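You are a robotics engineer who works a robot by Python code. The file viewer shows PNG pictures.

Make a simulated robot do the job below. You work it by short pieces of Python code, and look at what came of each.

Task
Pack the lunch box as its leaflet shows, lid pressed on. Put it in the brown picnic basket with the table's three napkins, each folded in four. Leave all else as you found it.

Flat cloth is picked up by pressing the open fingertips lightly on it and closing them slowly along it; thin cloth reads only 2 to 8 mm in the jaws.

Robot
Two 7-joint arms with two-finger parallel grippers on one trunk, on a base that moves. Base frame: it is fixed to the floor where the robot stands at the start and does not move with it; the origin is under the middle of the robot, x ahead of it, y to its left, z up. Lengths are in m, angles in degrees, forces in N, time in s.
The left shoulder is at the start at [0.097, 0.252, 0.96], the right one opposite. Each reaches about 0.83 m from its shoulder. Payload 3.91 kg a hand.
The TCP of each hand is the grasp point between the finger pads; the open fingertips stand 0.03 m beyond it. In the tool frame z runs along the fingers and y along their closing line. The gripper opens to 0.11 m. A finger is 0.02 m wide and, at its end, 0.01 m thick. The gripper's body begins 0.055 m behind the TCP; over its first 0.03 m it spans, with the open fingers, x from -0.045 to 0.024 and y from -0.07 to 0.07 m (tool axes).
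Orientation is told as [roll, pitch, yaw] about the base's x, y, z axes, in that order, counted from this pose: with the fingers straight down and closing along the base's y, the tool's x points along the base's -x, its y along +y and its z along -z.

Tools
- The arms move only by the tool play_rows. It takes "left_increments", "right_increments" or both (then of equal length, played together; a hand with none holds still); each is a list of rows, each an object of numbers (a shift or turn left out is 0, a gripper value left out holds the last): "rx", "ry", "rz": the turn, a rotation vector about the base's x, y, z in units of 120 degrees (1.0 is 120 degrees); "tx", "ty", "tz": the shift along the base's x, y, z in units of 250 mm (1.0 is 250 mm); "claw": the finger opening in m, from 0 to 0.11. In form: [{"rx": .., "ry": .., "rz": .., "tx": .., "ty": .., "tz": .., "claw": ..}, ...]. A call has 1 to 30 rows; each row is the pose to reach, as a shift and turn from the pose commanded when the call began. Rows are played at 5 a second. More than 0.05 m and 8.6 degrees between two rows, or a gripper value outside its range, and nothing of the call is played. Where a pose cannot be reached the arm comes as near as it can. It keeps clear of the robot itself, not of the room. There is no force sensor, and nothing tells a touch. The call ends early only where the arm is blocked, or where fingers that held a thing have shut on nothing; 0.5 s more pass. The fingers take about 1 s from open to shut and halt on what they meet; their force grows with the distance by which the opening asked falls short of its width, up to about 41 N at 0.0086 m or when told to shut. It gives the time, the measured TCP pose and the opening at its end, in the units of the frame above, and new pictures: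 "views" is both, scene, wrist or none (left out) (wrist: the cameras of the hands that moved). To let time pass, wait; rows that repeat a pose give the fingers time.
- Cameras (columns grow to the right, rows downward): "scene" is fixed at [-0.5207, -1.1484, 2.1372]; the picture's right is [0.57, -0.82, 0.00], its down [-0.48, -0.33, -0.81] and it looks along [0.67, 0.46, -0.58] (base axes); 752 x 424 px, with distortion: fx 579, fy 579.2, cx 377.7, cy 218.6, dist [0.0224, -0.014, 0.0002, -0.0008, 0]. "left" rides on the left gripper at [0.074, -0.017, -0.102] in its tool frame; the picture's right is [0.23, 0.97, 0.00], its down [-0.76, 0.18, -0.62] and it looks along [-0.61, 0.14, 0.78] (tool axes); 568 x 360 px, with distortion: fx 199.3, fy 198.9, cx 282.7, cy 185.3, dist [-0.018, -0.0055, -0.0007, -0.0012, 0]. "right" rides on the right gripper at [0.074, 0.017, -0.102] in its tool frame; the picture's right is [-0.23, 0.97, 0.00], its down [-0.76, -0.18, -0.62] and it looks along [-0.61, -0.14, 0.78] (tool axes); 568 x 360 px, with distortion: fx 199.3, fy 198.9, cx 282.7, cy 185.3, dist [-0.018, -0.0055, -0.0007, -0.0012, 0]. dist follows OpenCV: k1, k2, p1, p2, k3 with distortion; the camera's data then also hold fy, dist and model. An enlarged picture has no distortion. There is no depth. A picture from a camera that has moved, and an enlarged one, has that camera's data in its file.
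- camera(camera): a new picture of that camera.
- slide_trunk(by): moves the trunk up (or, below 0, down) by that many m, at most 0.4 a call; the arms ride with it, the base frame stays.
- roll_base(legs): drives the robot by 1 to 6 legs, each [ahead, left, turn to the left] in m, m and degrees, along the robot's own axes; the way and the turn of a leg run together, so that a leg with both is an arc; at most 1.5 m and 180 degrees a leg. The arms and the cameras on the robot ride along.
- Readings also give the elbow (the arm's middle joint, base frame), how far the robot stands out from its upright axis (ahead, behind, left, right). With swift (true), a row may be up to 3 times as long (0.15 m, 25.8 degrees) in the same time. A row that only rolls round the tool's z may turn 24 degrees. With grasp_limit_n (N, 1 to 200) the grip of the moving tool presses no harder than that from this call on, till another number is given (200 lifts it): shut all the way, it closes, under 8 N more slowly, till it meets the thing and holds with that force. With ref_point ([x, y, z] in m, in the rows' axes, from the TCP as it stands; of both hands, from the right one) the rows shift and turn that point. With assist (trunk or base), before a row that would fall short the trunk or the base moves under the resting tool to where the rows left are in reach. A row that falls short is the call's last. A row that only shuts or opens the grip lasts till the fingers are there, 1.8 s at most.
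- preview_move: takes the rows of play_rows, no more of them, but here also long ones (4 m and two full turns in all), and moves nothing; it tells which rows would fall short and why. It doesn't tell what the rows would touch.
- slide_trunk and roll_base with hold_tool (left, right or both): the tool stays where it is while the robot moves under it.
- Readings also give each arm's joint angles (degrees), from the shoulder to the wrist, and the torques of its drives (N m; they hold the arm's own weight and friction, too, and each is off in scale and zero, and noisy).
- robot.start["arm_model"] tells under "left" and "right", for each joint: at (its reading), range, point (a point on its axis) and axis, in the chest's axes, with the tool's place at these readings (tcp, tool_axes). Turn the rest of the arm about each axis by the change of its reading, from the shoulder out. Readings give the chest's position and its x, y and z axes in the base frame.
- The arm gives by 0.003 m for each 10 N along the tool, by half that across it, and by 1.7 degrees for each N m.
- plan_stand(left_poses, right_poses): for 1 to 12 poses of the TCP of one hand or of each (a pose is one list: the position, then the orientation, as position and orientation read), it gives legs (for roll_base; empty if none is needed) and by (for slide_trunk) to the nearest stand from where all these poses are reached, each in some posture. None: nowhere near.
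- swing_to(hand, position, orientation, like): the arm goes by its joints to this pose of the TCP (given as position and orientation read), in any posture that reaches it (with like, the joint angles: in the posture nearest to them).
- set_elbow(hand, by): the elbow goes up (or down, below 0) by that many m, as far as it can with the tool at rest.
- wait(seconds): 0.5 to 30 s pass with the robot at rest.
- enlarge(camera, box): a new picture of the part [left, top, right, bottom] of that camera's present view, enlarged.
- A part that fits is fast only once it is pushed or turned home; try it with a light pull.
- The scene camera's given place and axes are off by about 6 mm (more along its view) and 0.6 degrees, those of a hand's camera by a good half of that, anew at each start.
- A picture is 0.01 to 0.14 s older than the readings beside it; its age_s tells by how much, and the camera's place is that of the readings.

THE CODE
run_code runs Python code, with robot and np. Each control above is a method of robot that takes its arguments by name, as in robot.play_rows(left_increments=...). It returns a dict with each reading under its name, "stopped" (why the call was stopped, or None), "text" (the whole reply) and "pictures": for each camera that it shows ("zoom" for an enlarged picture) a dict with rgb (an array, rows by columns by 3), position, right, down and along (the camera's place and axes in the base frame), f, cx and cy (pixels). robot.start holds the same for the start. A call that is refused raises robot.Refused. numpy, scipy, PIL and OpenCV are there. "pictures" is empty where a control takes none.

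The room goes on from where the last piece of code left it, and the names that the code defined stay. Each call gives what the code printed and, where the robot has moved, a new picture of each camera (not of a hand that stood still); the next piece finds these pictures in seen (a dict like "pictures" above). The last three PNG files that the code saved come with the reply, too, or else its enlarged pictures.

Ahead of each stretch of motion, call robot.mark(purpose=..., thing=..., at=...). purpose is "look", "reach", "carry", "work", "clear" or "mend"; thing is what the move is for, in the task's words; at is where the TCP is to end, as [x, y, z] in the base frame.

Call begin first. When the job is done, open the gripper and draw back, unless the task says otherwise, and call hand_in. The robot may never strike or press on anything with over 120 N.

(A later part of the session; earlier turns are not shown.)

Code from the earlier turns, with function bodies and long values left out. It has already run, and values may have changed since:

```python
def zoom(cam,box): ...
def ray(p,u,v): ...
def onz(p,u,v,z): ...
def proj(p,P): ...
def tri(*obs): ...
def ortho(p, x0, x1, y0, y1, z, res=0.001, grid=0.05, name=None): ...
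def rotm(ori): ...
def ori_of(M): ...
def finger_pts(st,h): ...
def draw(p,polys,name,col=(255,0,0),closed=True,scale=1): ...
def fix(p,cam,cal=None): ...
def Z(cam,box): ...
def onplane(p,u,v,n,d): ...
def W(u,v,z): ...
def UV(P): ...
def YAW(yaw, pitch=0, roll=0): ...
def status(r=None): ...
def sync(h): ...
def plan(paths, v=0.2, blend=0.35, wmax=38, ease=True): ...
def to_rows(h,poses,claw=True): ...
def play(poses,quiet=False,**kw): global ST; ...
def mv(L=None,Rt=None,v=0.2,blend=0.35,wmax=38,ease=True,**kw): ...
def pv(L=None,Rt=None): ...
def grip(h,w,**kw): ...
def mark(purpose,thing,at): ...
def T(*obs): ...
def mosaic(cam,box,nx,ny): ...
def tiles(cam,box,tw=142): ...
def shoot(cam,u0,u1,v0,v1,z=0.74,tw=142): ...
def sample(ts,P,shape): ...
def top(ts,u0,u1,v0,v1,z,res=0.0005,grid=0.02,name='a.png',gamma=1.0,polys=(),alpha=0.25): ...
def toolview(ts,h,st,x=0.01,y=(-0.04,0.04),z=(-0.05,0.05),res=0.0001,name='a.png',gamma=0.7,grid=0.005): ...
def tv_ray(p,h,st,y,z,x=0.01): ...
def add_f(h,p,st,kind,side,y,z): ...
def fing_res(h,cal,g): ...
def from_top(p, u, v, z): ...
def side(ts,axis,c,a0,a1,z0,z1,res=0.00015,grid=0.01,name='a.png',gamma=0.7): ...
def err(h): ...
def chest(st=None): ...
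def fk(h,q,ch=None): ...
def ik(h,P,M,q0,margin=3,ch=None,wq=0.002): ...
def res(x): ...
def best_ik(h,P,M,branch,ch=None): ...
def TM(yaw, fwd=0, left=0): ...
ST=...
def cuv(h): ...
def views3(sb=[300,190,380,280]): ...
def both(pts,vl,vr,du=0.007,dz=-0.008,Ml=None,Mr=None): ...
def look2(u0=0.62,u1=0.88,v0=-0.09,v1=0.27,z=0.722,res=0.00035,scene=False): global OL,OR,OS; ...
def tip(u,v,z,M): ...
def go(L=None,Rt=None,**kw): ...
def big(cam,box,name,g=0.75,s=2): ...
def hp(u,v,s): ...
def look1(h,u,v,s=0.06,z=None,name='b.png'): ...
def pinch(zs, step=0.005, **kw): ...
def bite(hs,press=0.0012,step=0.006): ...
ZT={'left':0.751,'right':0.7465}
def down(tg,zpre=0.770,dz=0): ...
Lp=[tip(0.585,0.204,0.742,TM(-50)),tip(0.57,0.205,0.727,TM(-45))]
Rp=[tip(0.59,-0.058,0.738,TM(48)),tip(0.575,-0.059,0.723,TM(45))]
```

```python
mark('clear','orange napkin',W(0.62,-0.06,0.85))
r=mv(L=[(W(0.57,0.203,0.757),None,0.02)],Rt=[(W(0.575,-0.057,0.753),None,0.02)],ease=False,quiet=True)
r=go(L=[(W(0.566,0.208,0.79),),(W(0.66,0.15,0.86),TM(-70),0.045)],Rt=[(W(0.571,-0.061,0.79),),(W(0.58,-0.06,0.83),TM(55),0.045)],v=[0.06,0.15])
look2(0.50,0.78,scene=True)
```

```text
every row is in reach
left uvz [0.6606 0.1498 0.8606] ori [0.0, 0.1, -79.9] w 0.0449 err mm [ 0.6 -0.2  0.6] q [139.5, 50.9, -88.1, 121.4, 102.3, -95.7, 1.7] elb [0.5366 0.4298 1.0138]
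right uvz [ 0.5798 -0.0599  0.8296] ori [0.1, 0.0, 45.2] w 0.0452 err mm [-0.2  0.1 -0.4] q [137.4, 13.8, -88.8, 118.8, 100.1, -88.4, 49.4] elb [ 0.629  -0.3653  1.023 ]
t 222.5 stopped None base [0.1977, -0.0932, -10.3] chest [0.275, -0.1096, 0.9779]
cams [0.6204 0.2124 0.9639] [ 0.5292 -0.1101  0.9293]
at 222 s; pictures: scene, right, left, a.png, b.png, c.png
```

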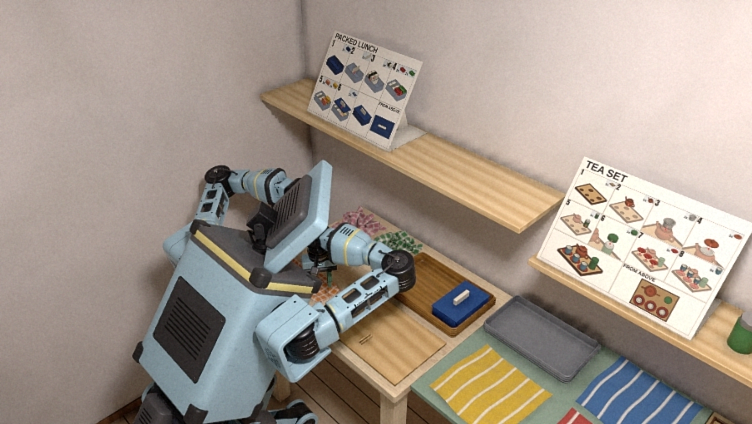

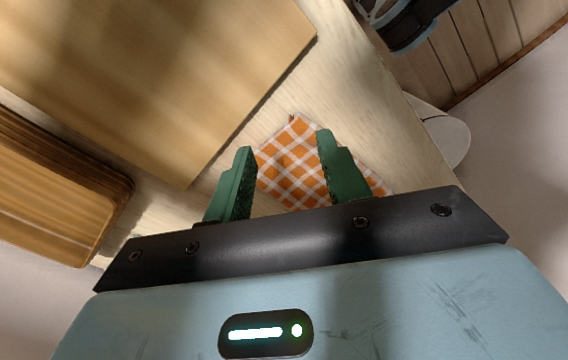

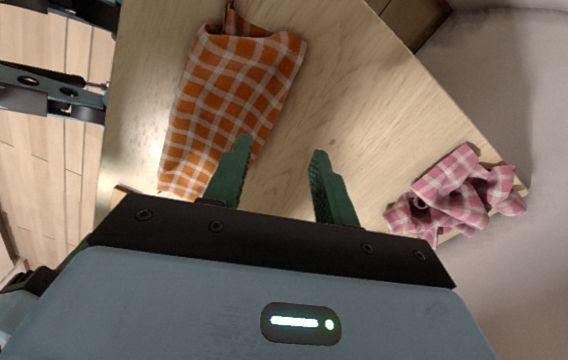

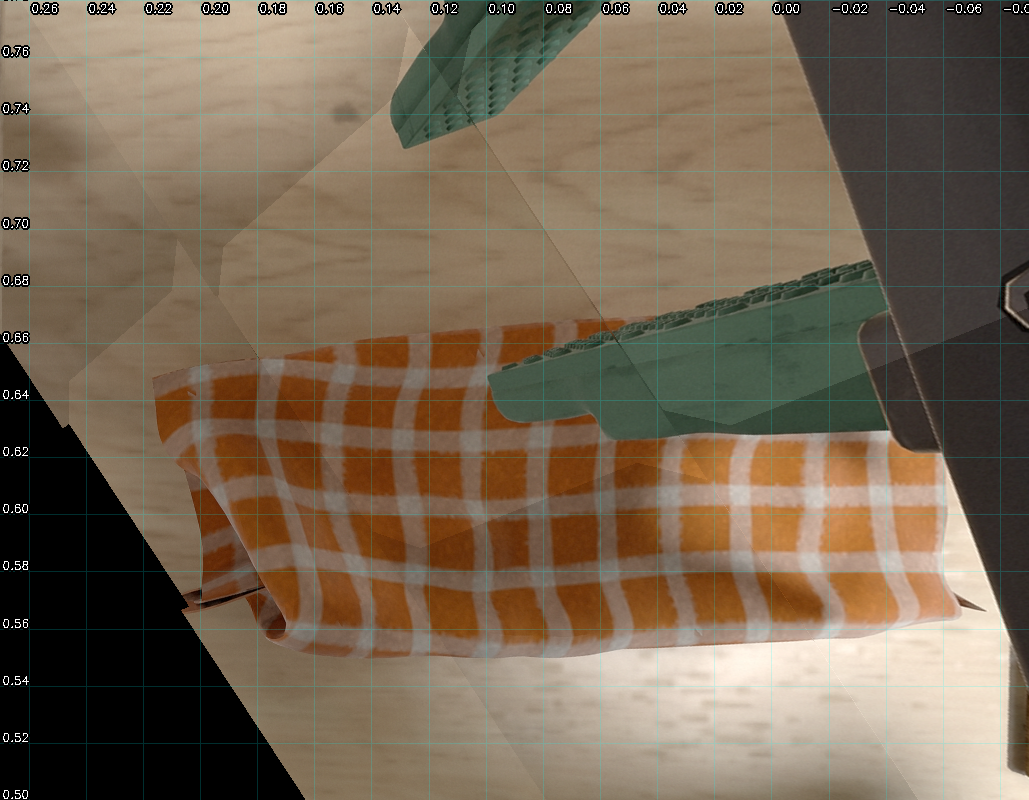

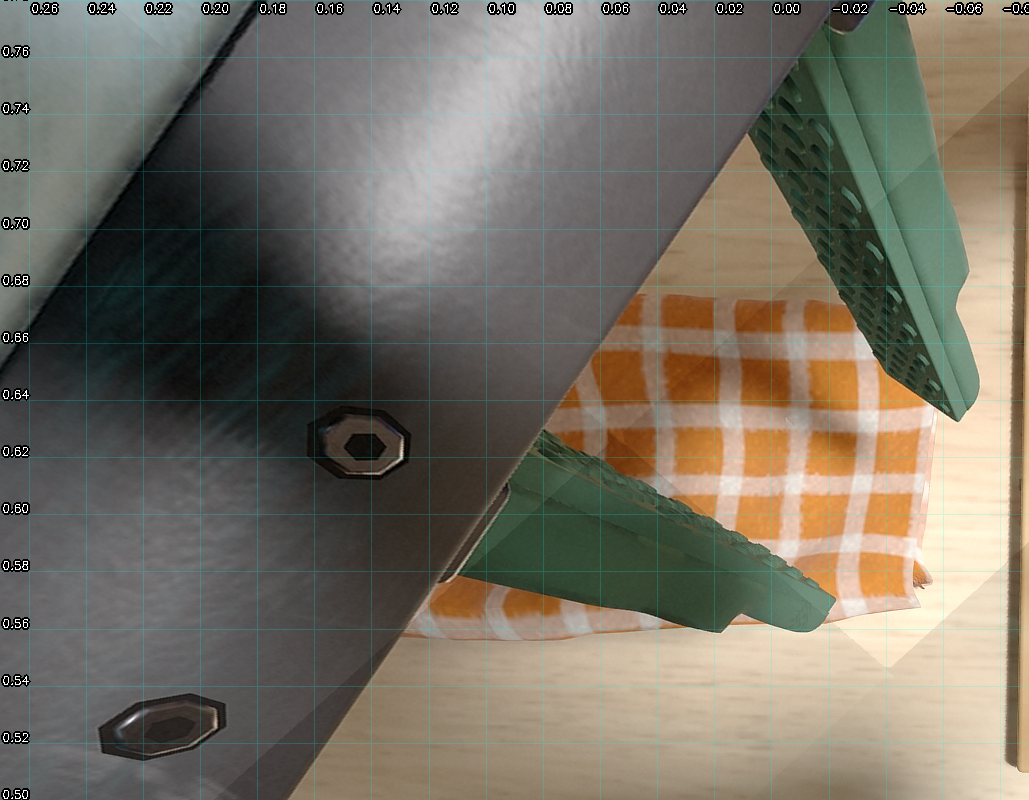

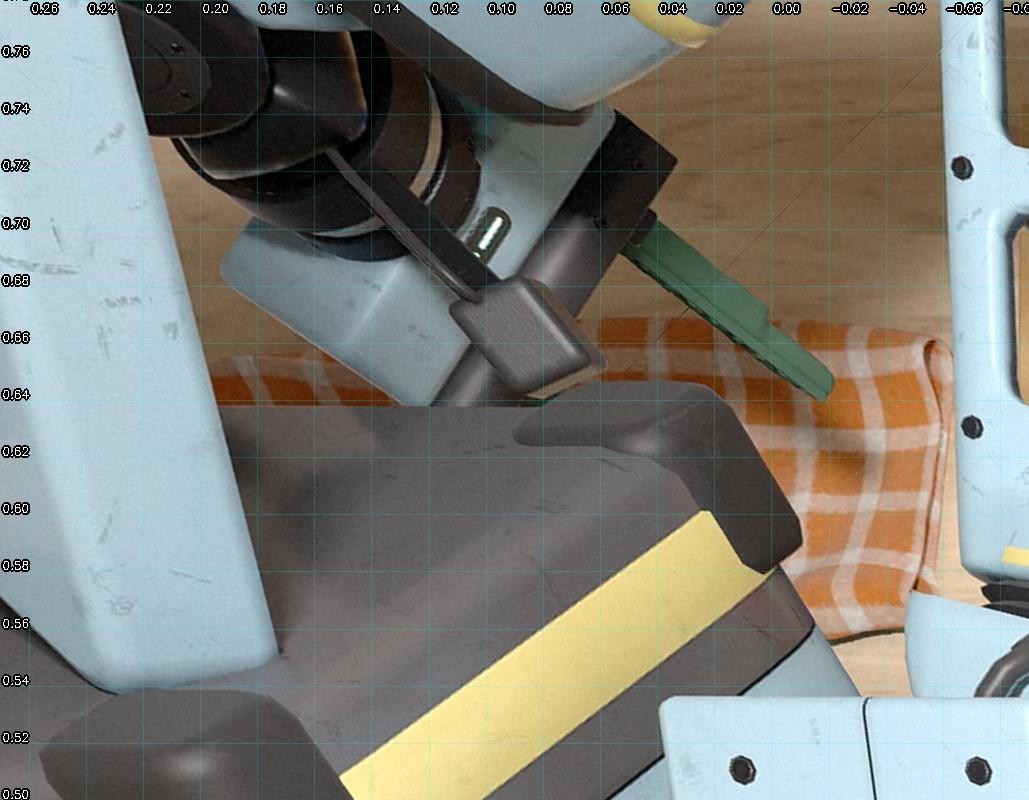

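```python
a=big('left',[180,0,310,80],'a.png',g=0.55); b=big('right',[265,100,330,145],'b.png'); c=big('scene',[312,275,352,310],'c.png',s=1.5)
```

```text
at 222 s; pictures: a.png, b.png, c.png
```

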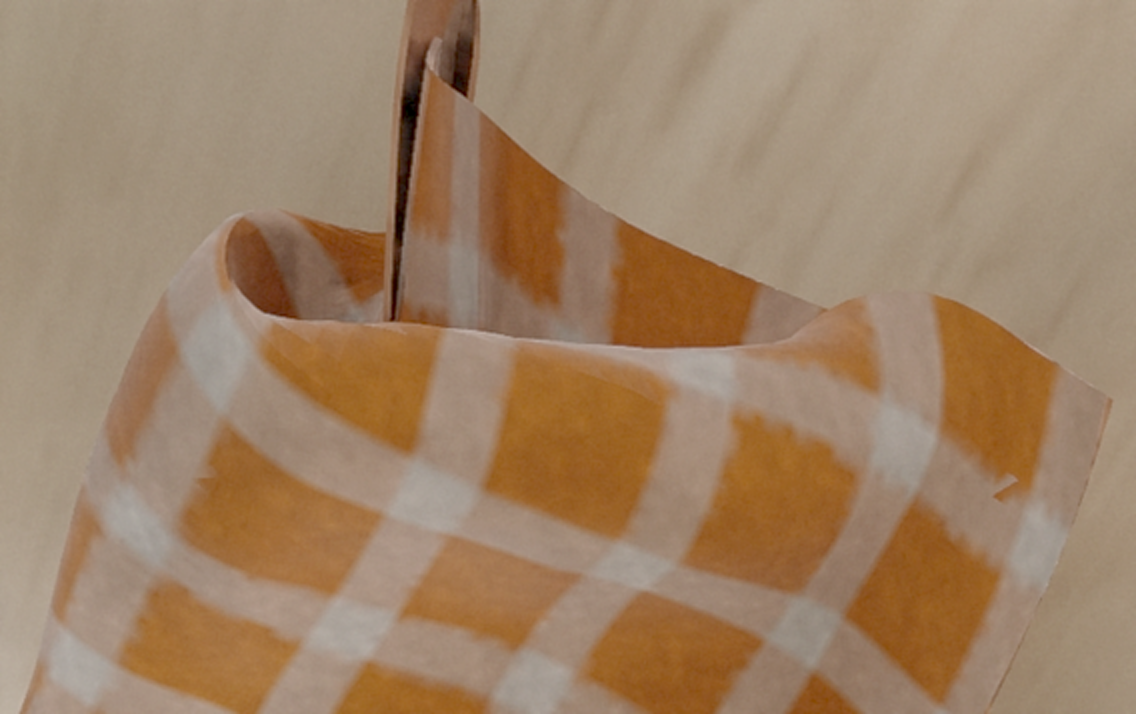

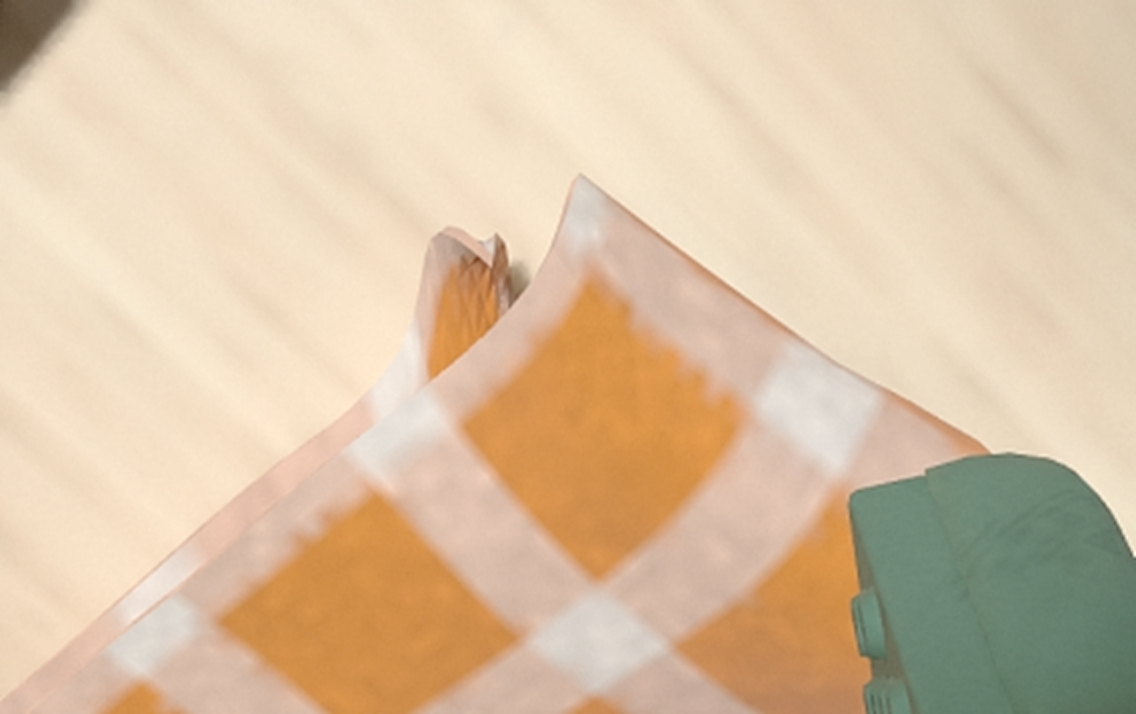

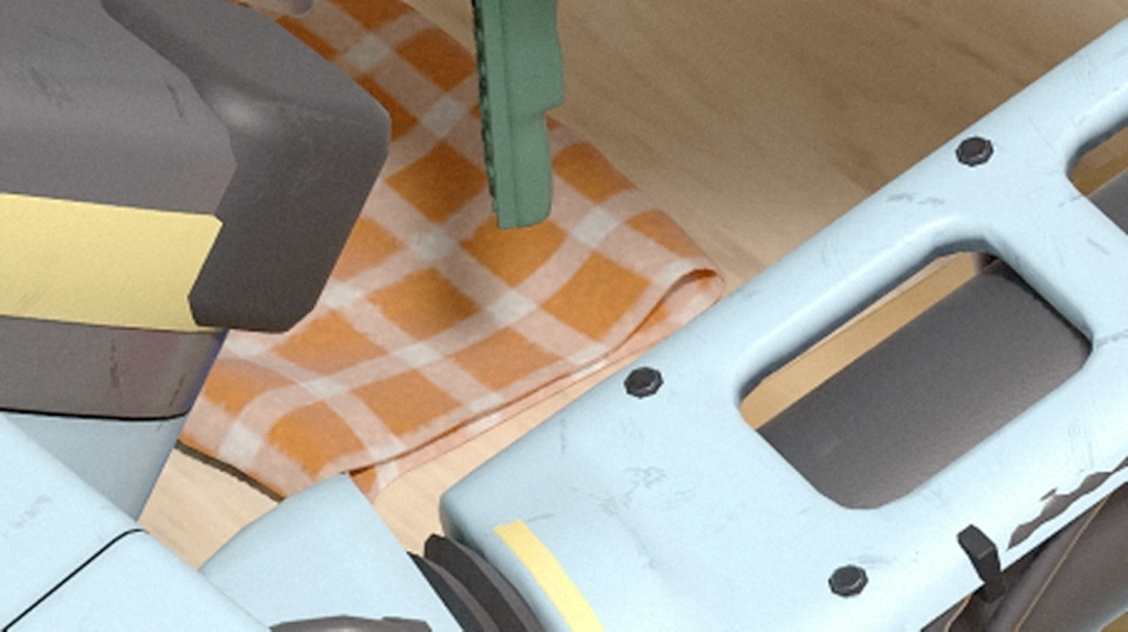

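```python
mark('mend','orange napkin',W(0.57,0.2,0.76))
r=go(L=[(W(0.572,0.192,0.795),TM(-80),0.036)],Rt=[(W(0.58,-0.055,0.785),TM(60),0.03)],v=0.12)
OL=look1('left',0.58,0.19,s=0.05,name='a.png'); OR=look1('right',0.585,-0.045,s=0.05,name='b.png')
a=big('left',[240,95,330,175],'c.png',g=0.6)
```

```text
every row is in reach
left uvz [0.5725 0.1922 0.7949] ori [0.2, -0.2, -89.7] w 0.0371 err mm [ 0.5  0.2 -0.1] q [134.1, 66.5, -92.2, 142.3, 94.4, -90.1, -3.6] elb [0.4691 0.4839 0.981 ]
right uvz [ 0.5801 -0.0549  0.7842] ori [0.1, 0.4, 50.3] w 0.0313 err mm [ 0.1  0.1 -0.8] q [133.7, 12.4, -93.5, 118.6, 94.5, -85.5, 45.1] elb [ 0.6338 -0.3575  0.9969]
t 224.1 stopped None base [0.1977, -0.0932, -10.3] chest [0.2752, -0.1097, 0.9764]
left cam [0.5432 0.2611 0.8978]
right cam [ 0.5345 -0.1086  0.8844]
at 224 s; pictures: scene, right, left, a.png, b.png, c.png
```

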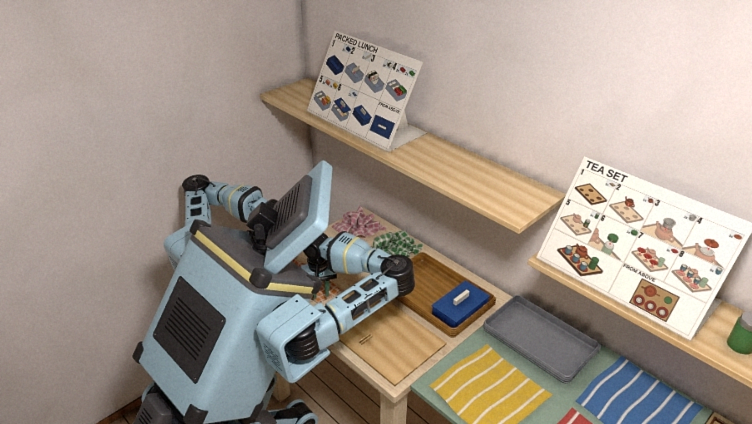

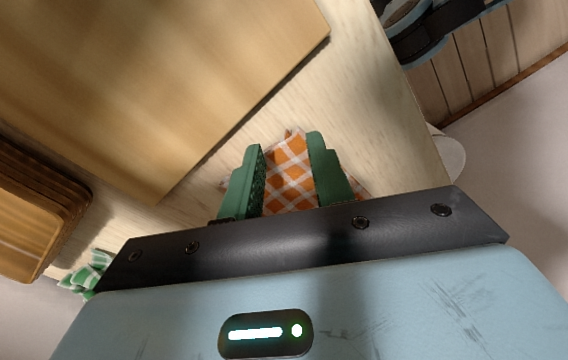

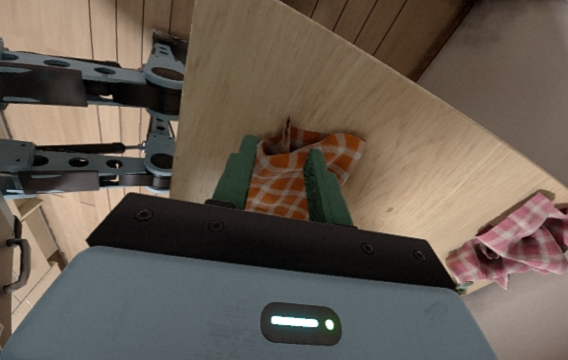

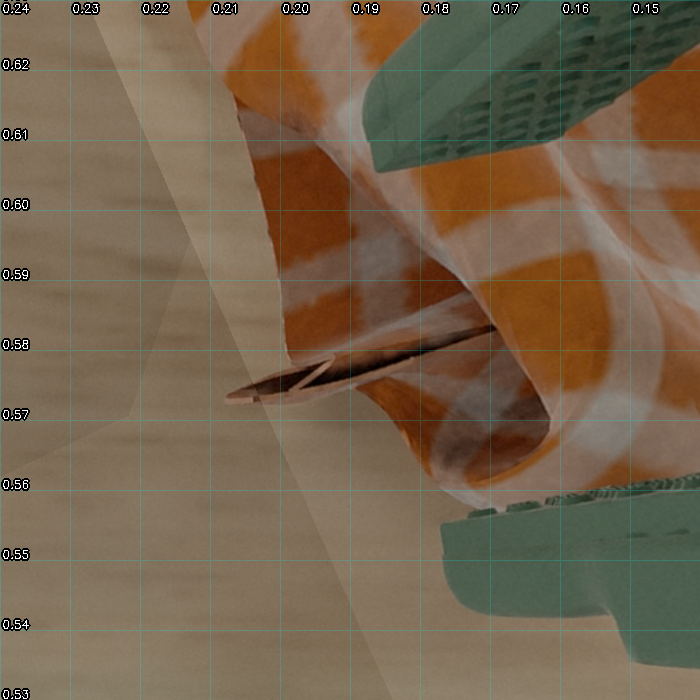

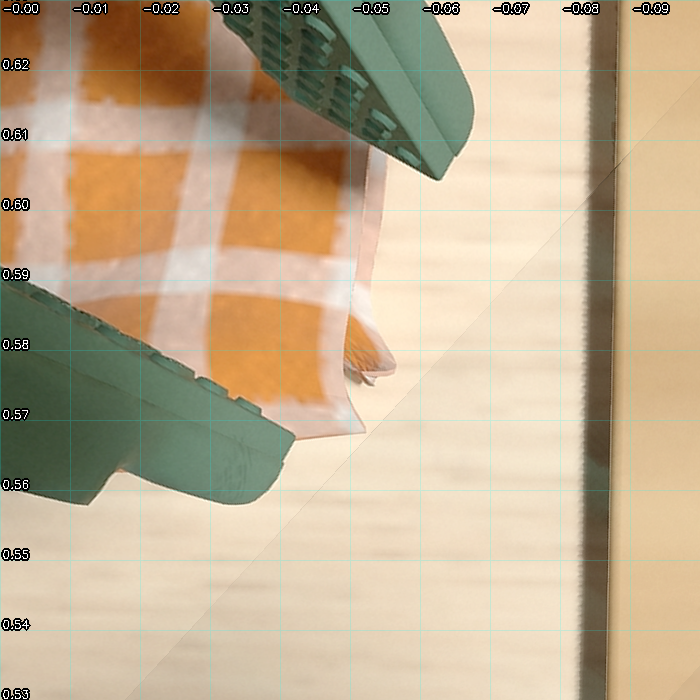

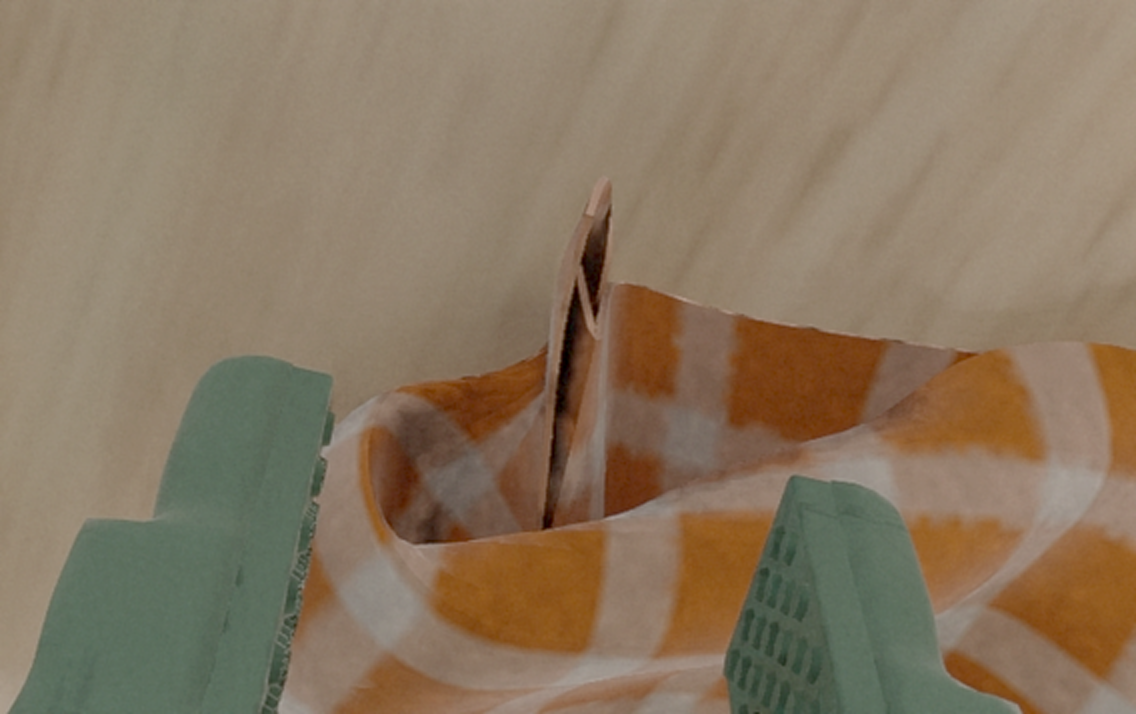

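```python
ZT0=dict(ZT); ZT['left']=0.7595
down({'left':(0.567,0.168,TM(-85),0.036),'right':(0.563,-0.050,TM(5),0.024)})
ZT=dict(ZT0)
a=Z('right',[220,100,350,210])
pinch({'left':0.7595,'right':ST['right_position'][2]-0.0012},step=0.018)
b=Z('left',[220,100,350,210]);c=Z('right',[220,100,350,210])
```

```text
every row is in reach
{'left': (array([-0.4,  0. ,  0.1]), 0.7596, 0.0362), 'right': (array([-0.2,  0.3,  3.7]), 0.7502, 0.0252)}
pinch {'left': (0.0046, array([-0.4, -0.6,  0.7])), 'right': (0.0012, array([-1. ,  0.5,  5.5]))} 5.3 s
at 232 s; pictures: scene, right, left, 868_zoom.png, 870_zoom.png, 871_zoom.png
```

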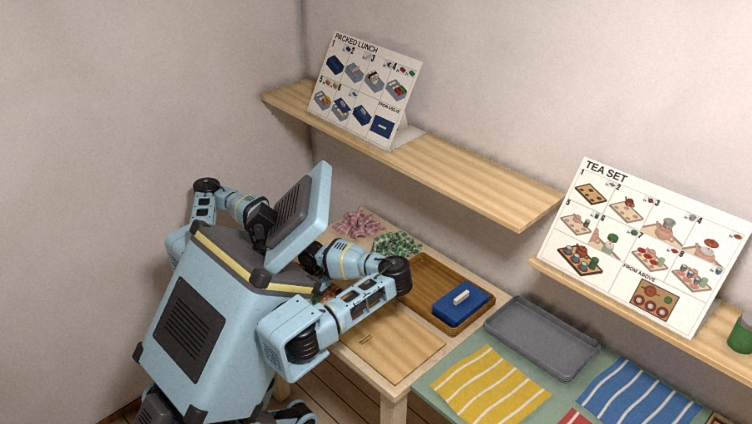

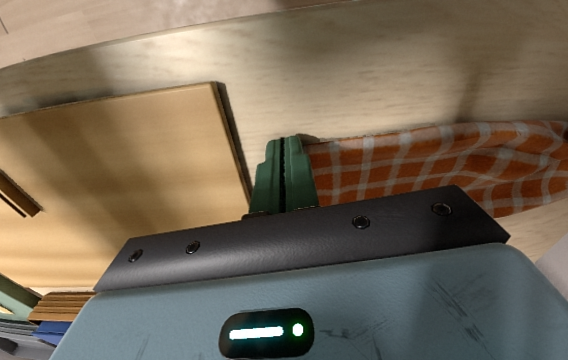

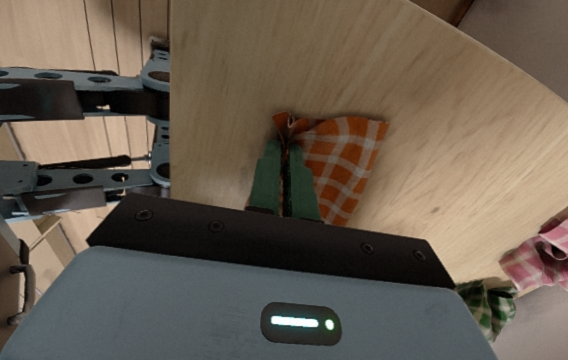

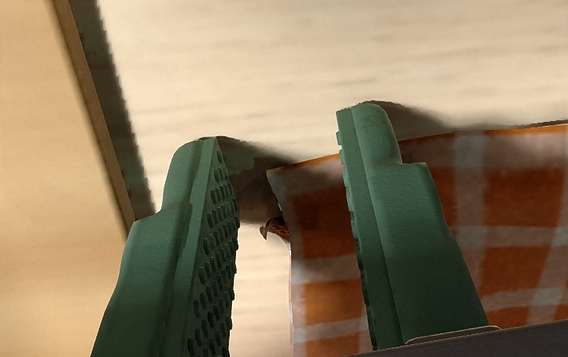

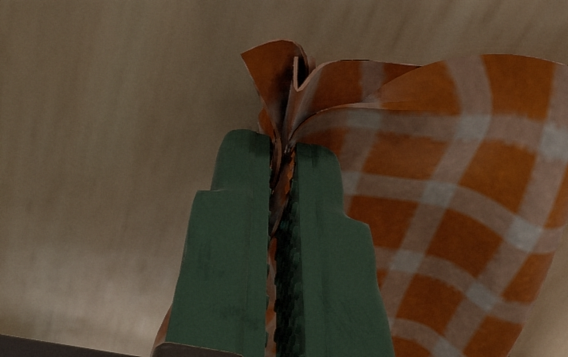

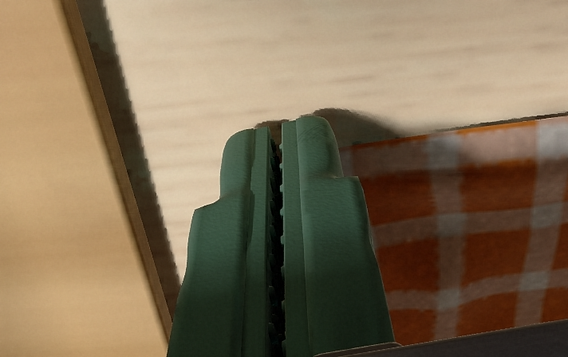

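```python
r=go(L=[(W(0.568,0.168,0.775),),(W(0.595,0.172,0.815),)],Rt=[(W(0.564,-0.05,0.77),),(W(0.595,-0.048,0.812),TM(30))],v=[0.04,0.07])
a=big('left',[190,60,420,220],'a.png',g=0.6,s=1.5); b=big('right',[190,60,500,220],'b.png',s=1.5)
```

```text
every row is in reach
left uvz [0.5953 0.1716 0.8153] ori [0.3, -0.1, -94.8] w 0.0043 err mm [ 0.3 -0.4  0.3] q [135.8, 60.4, -90.2, 137.3, 97.5, -91.6, -7.4] elb [0.4979 0.4645 0.992 ]
right uvz [ 0.5955 -0.048   0.8114] ori [0.1, 0.0, 20.0] w 0.0012 err mm [ 0.5 -0.  -0.6] q [135.5, 12.0, -90.6, 115.0, 97.5, -87.6, 72.4] elb [ 0.6322 -0.3545  1.0101]
t 234.4 stopped None base [0.1977, -0.0932, -10.3] chest [0.275, -0.1097, 0.9772]
at 234 s; pictures: scene, right, left, a.png, b.png
```

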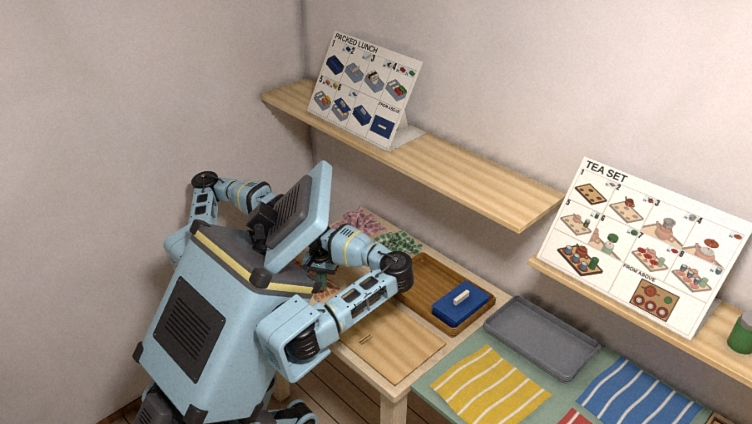

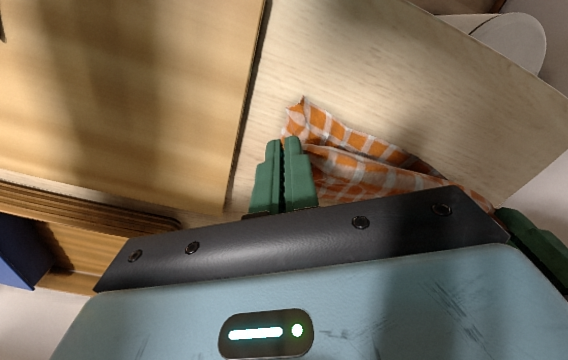

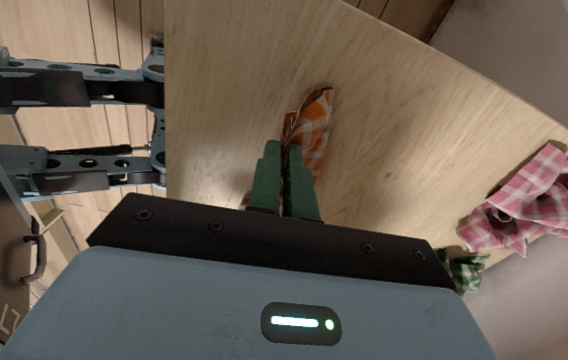

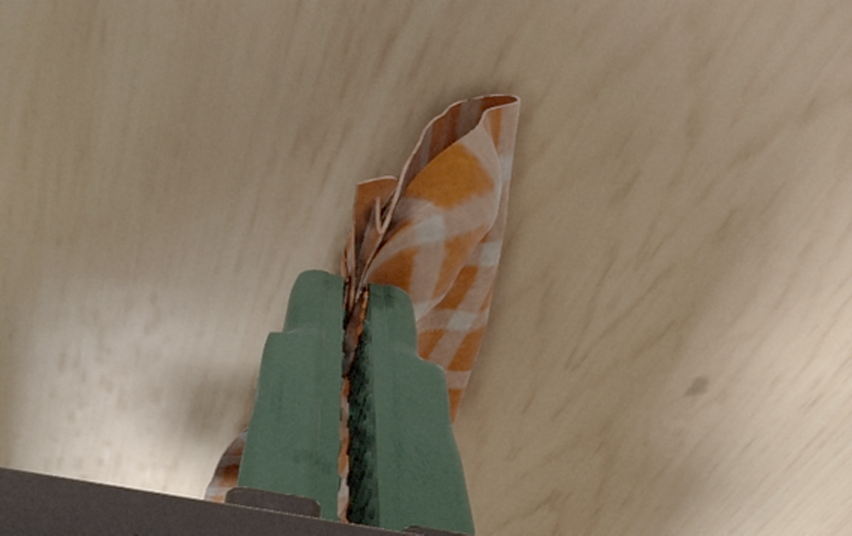

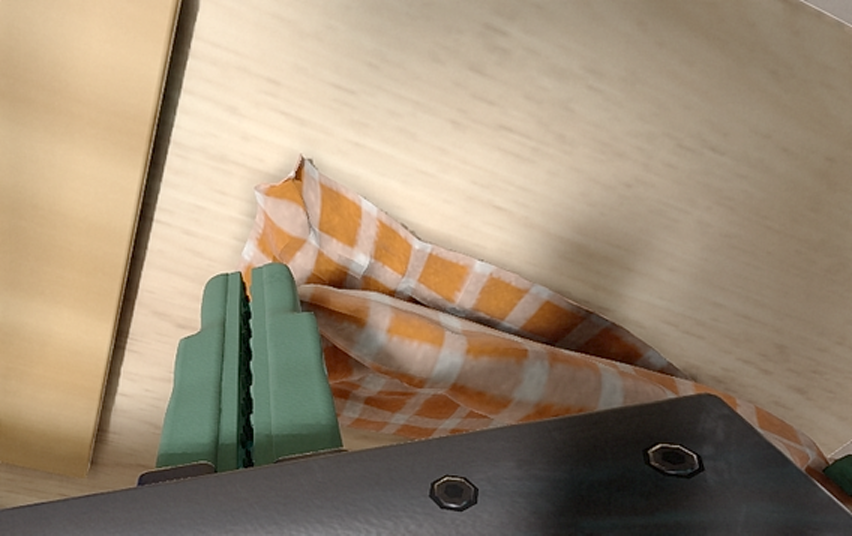

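```python
r=go(L=[(W(0.585,0.175,0.765),)],v=0.08,quiet=True)
r=grip('left',0.03,quiet=True)
r=go(L=[(W(0.585,0.195,0.81),),(None,),(None,)],Rt=[(None,),(W(0.68,-0.058,0.835),),(W(0.785,-0.065,0.765),)],v=[0.1,0.1,0.1])
look2(0.52,0.82,scene=True)
```

```text
every row is in reach
every row is in reach
left uvz [0.5856 0.1948 0.81  ] ori [0.1, 0.1, -94.8] w 0.0302 err mm [ 0.6 -0.2  0. ] q [135.3, 65.7, -90.2, 139.3, 97.1, -92.1, -10.7] elb [0.4725 0.4813 0.9861]
right uvz [ 0.7852 -0.0644  0.7647] ori [0.0, 0.3, 20.1] w 0.0012 err mm [ 0.2  0.6 -0.3] q [129.3, 8.5, -94.1, 75.8, 92.7, -86.9, 36.6] elb [ 0.6377 -0.3345  0.971 ]
t 240.4 stopped None base [0.1977, -0.0932, -10.3] chest [0.2754, -0.1097, 0.9761]
cams [0.5629 0.2656 0.9135] [ 0.719  -0.0876  0.8646]
at 240 s; pictures: scene, right, left, a.png, b.png, c.png
```

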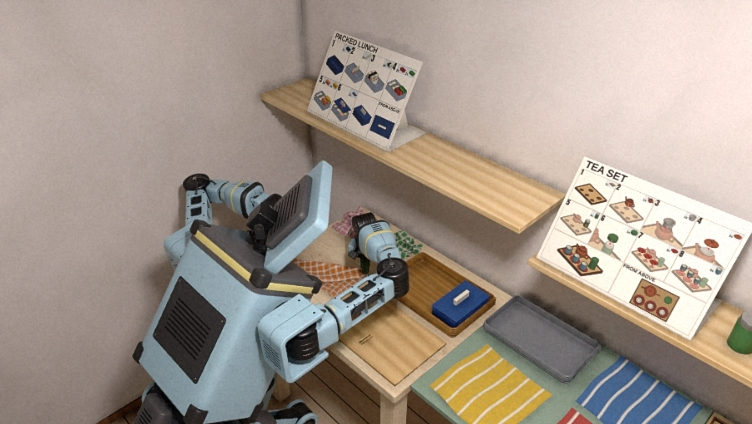

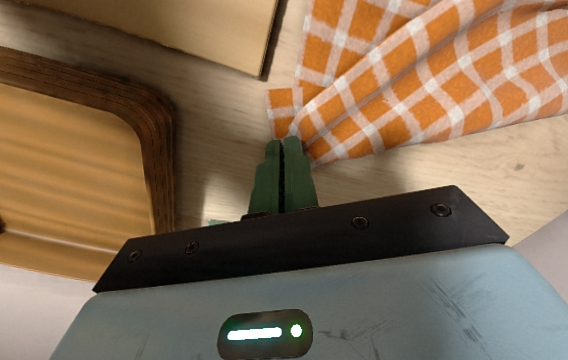

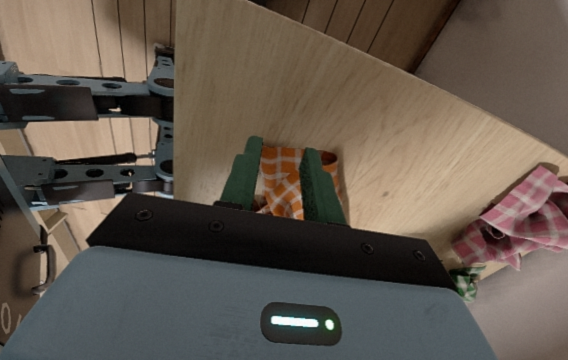

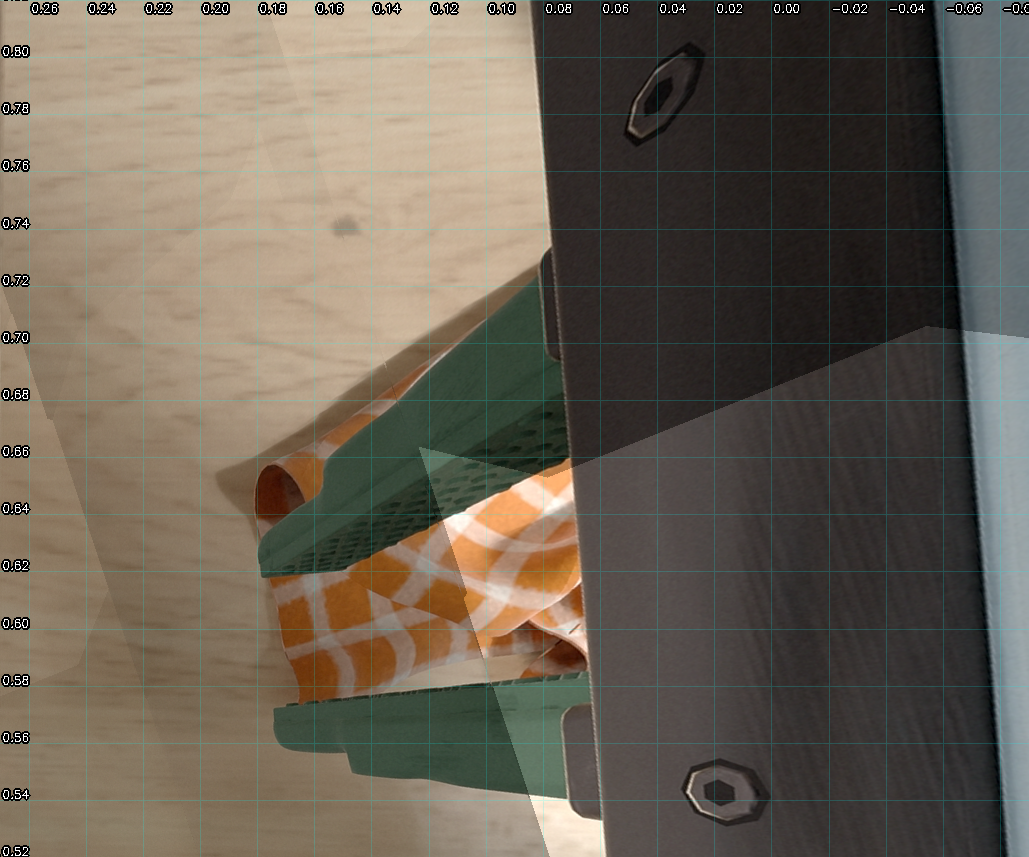

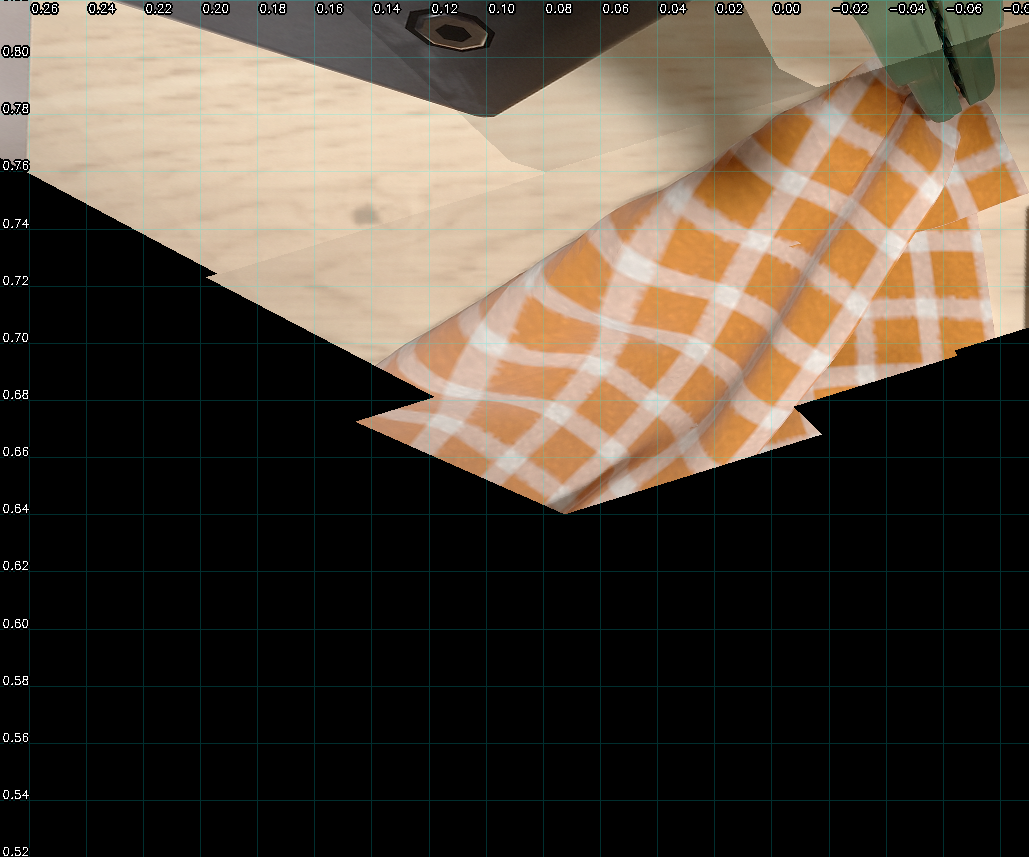

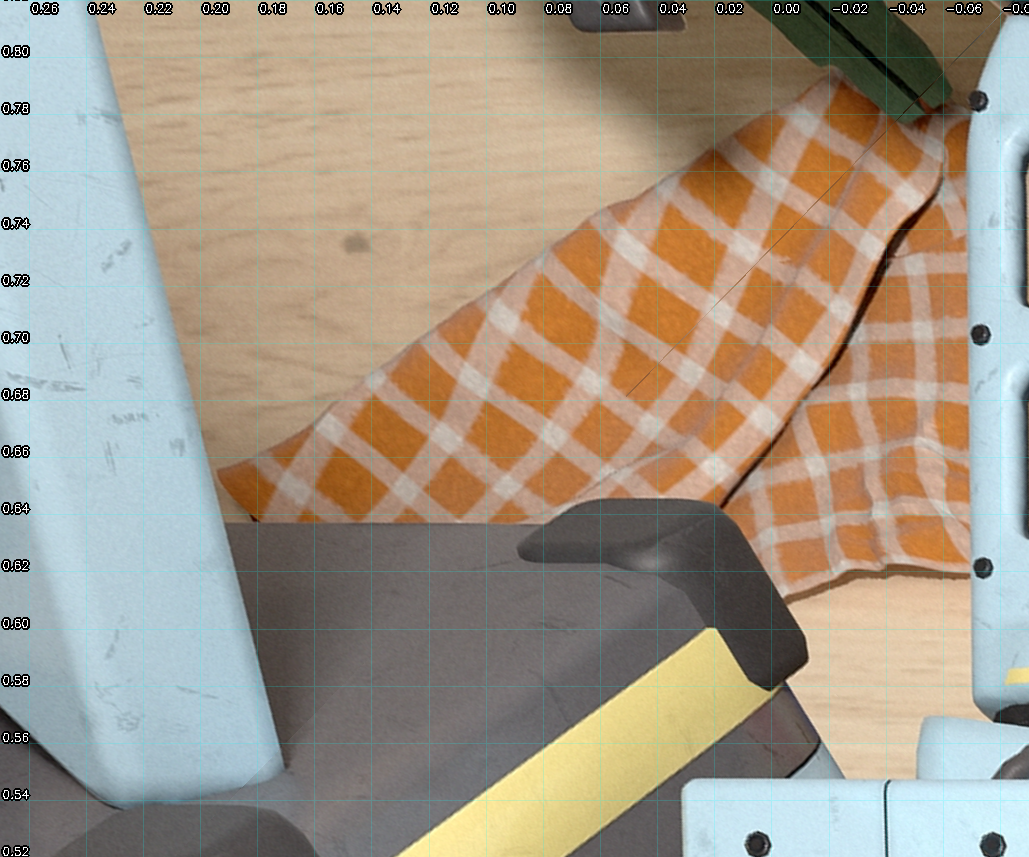

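```python
r=grip('right',0.02,quiet=True)
mark('reach','orange napkin',W(0.62,-0.075,0.75))
r=go(L=[(None,),(W(0.585,0.165,0.80),TM(-55),0.044)],Rt=[(W(0.785,-0.065,0.805),),(W(0.625,-0.07,0.80),TM(60),0.04)],v=[0.08,0.18])
OL=look1('left',0.59,0.15,s=0.06,name='a.png'); OR=look1('right',0.63,-0.06,s=0.06,name='b.png')
c=big('scene',[310,255,375,310],'c.png',s=1.3)
```

```text
every row is in reach
left uvz [0.5858 0.1651 0.7993] ori [0.2, -0.2, -65.2] w 0.0423 err mm [ 0.8  0.1 -0.7] q [135.9, 59.7, -93.3, 139.4, 95.4, -89.3, 24.8] elb [0.5013 0.4623 0.99  ]
right uvz [ 0.6254 -0.07    0.7998] ori [-0.2, 0.0, 50.1] w 0.0403 err mm [ 0.4  0.  -0.2] q [134.2, 16.1, -91.8, 113.2, 95.5, -87.6, 36.4] elb [ 0.6304 -0.3784  1.0001]
t 243.0 stopped None base [0.1977, -0.0932, -10.3] chest [0.2754, -0.1097, 0.9761]
left cam [0.5299 0.2157 0.9024]
right cam [ 0.5788 -0.124   0.8992]
at 243 s; pictures: scene, right, left, a.png, b.png, c.png
```

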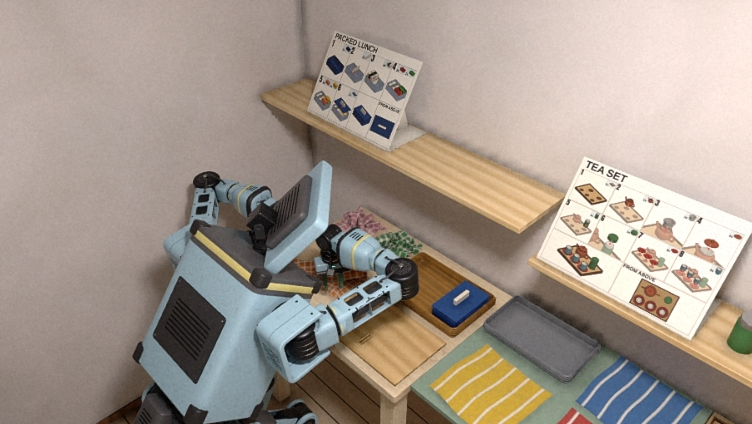

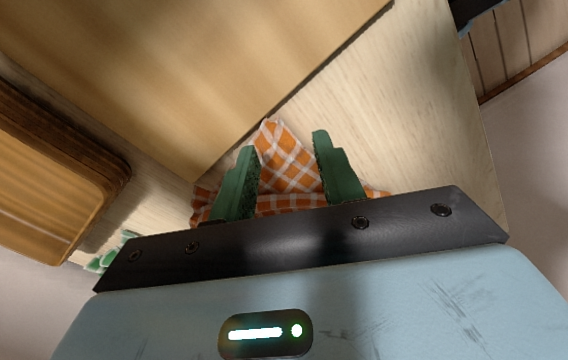

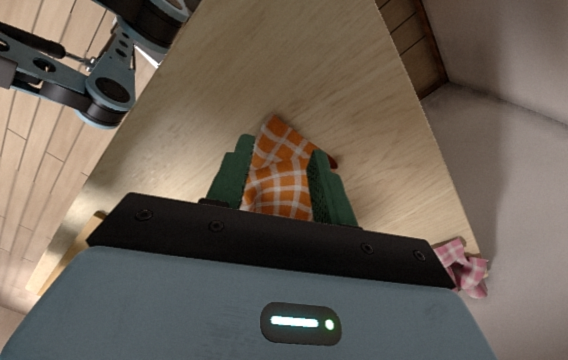

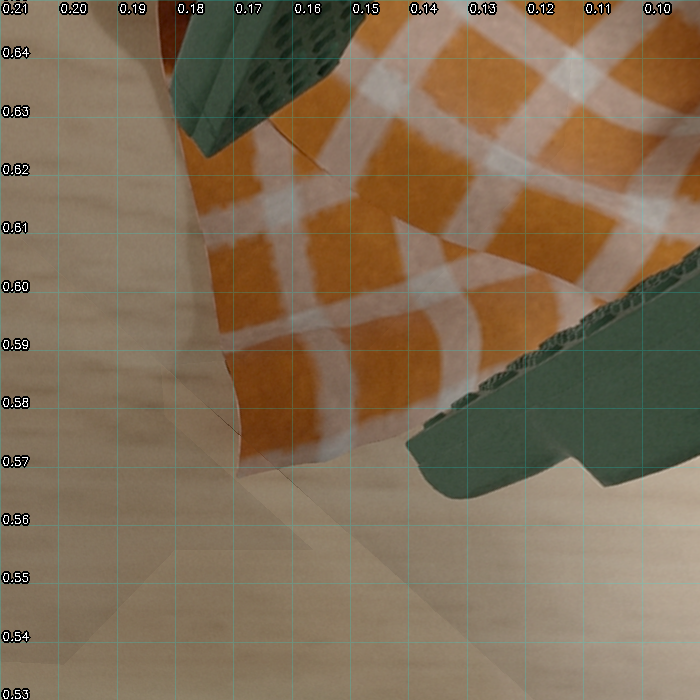

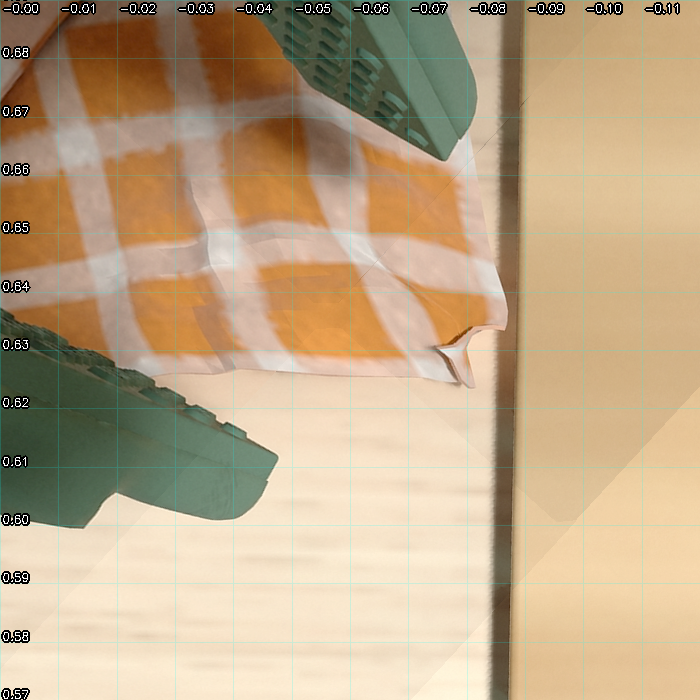

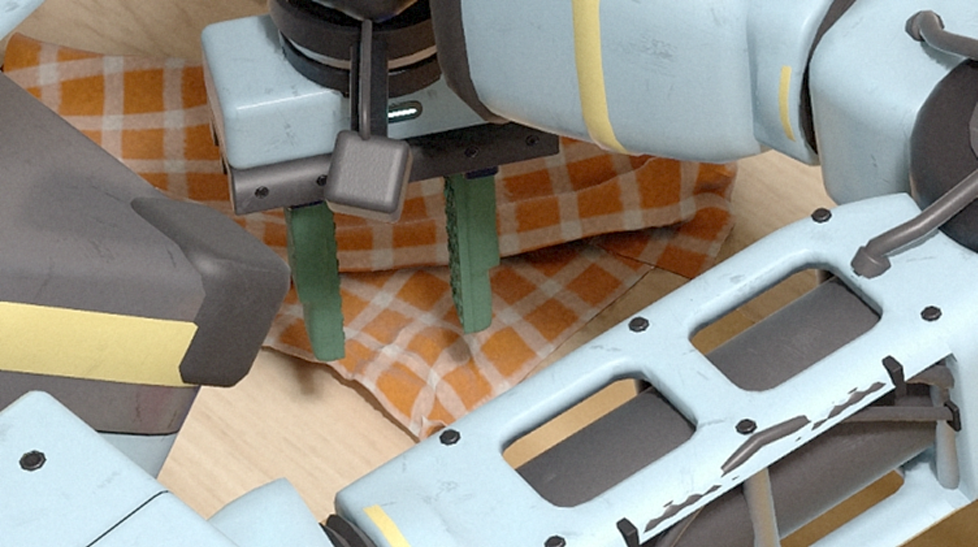

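```python
down({'left':(0.5745,0.1655,TM(-35),0.046)})
bite(['left'],step=0.023)
a=Z('left',[220,100,350,210])
if ST['left_grip_width']>0.0008:
    mark('work','orange napkin',W(0.60,0.215,0.765))
    r=go(L=[(W(0.576,0.168,0.764),),(W(0.60,0.215,0.766),TM(-55))],v=[0.04,0.07])
    OR=look1('right',0.63,-0.04,s=0.06,name='b.png'); a=big('left',[200,90,370,220],'a.png',g=0.6,s=1.3)
```

```text
every row is in reach
{'left': (array([ 0. , -0.2,  0.9]), 0.7519, 0.0452)}
pinch {'left': (0.0014, array([-0.1, -1.1,  1.1]))} 1.4 s
every row is in reach
left uvz [0.6005 0.2154 0.766 ] ori [0.1, -0.1, -65.1] w 0.0012 err mm [0.5 0.4 0. ] q [131.6, 68.6, -96.0, 136.6, 89.1, -87.2, 13.3] elb [0.459  0.4891 0.9711]
right uvz [ 0.6254 -0.0701  0.7997] ori [-0.1, 0.0, 50.0] w 0.0403 err mm [ 0.4 -0.1 -0.3] q [134.2, 16.1, -91.8, 113.2, 95.6, -87.7, 36.4] elb [ 0.6304 -0.3784  1.0001]
t 247.9 stopped None base [0.1977, -0.0932, -10.3] chest [0.2754, -0.1098, 0.9758]
right cam [ 0.5788 -0.1242  0.8992]
at 248 s; pictures: scene, left, b.png, a.png
```

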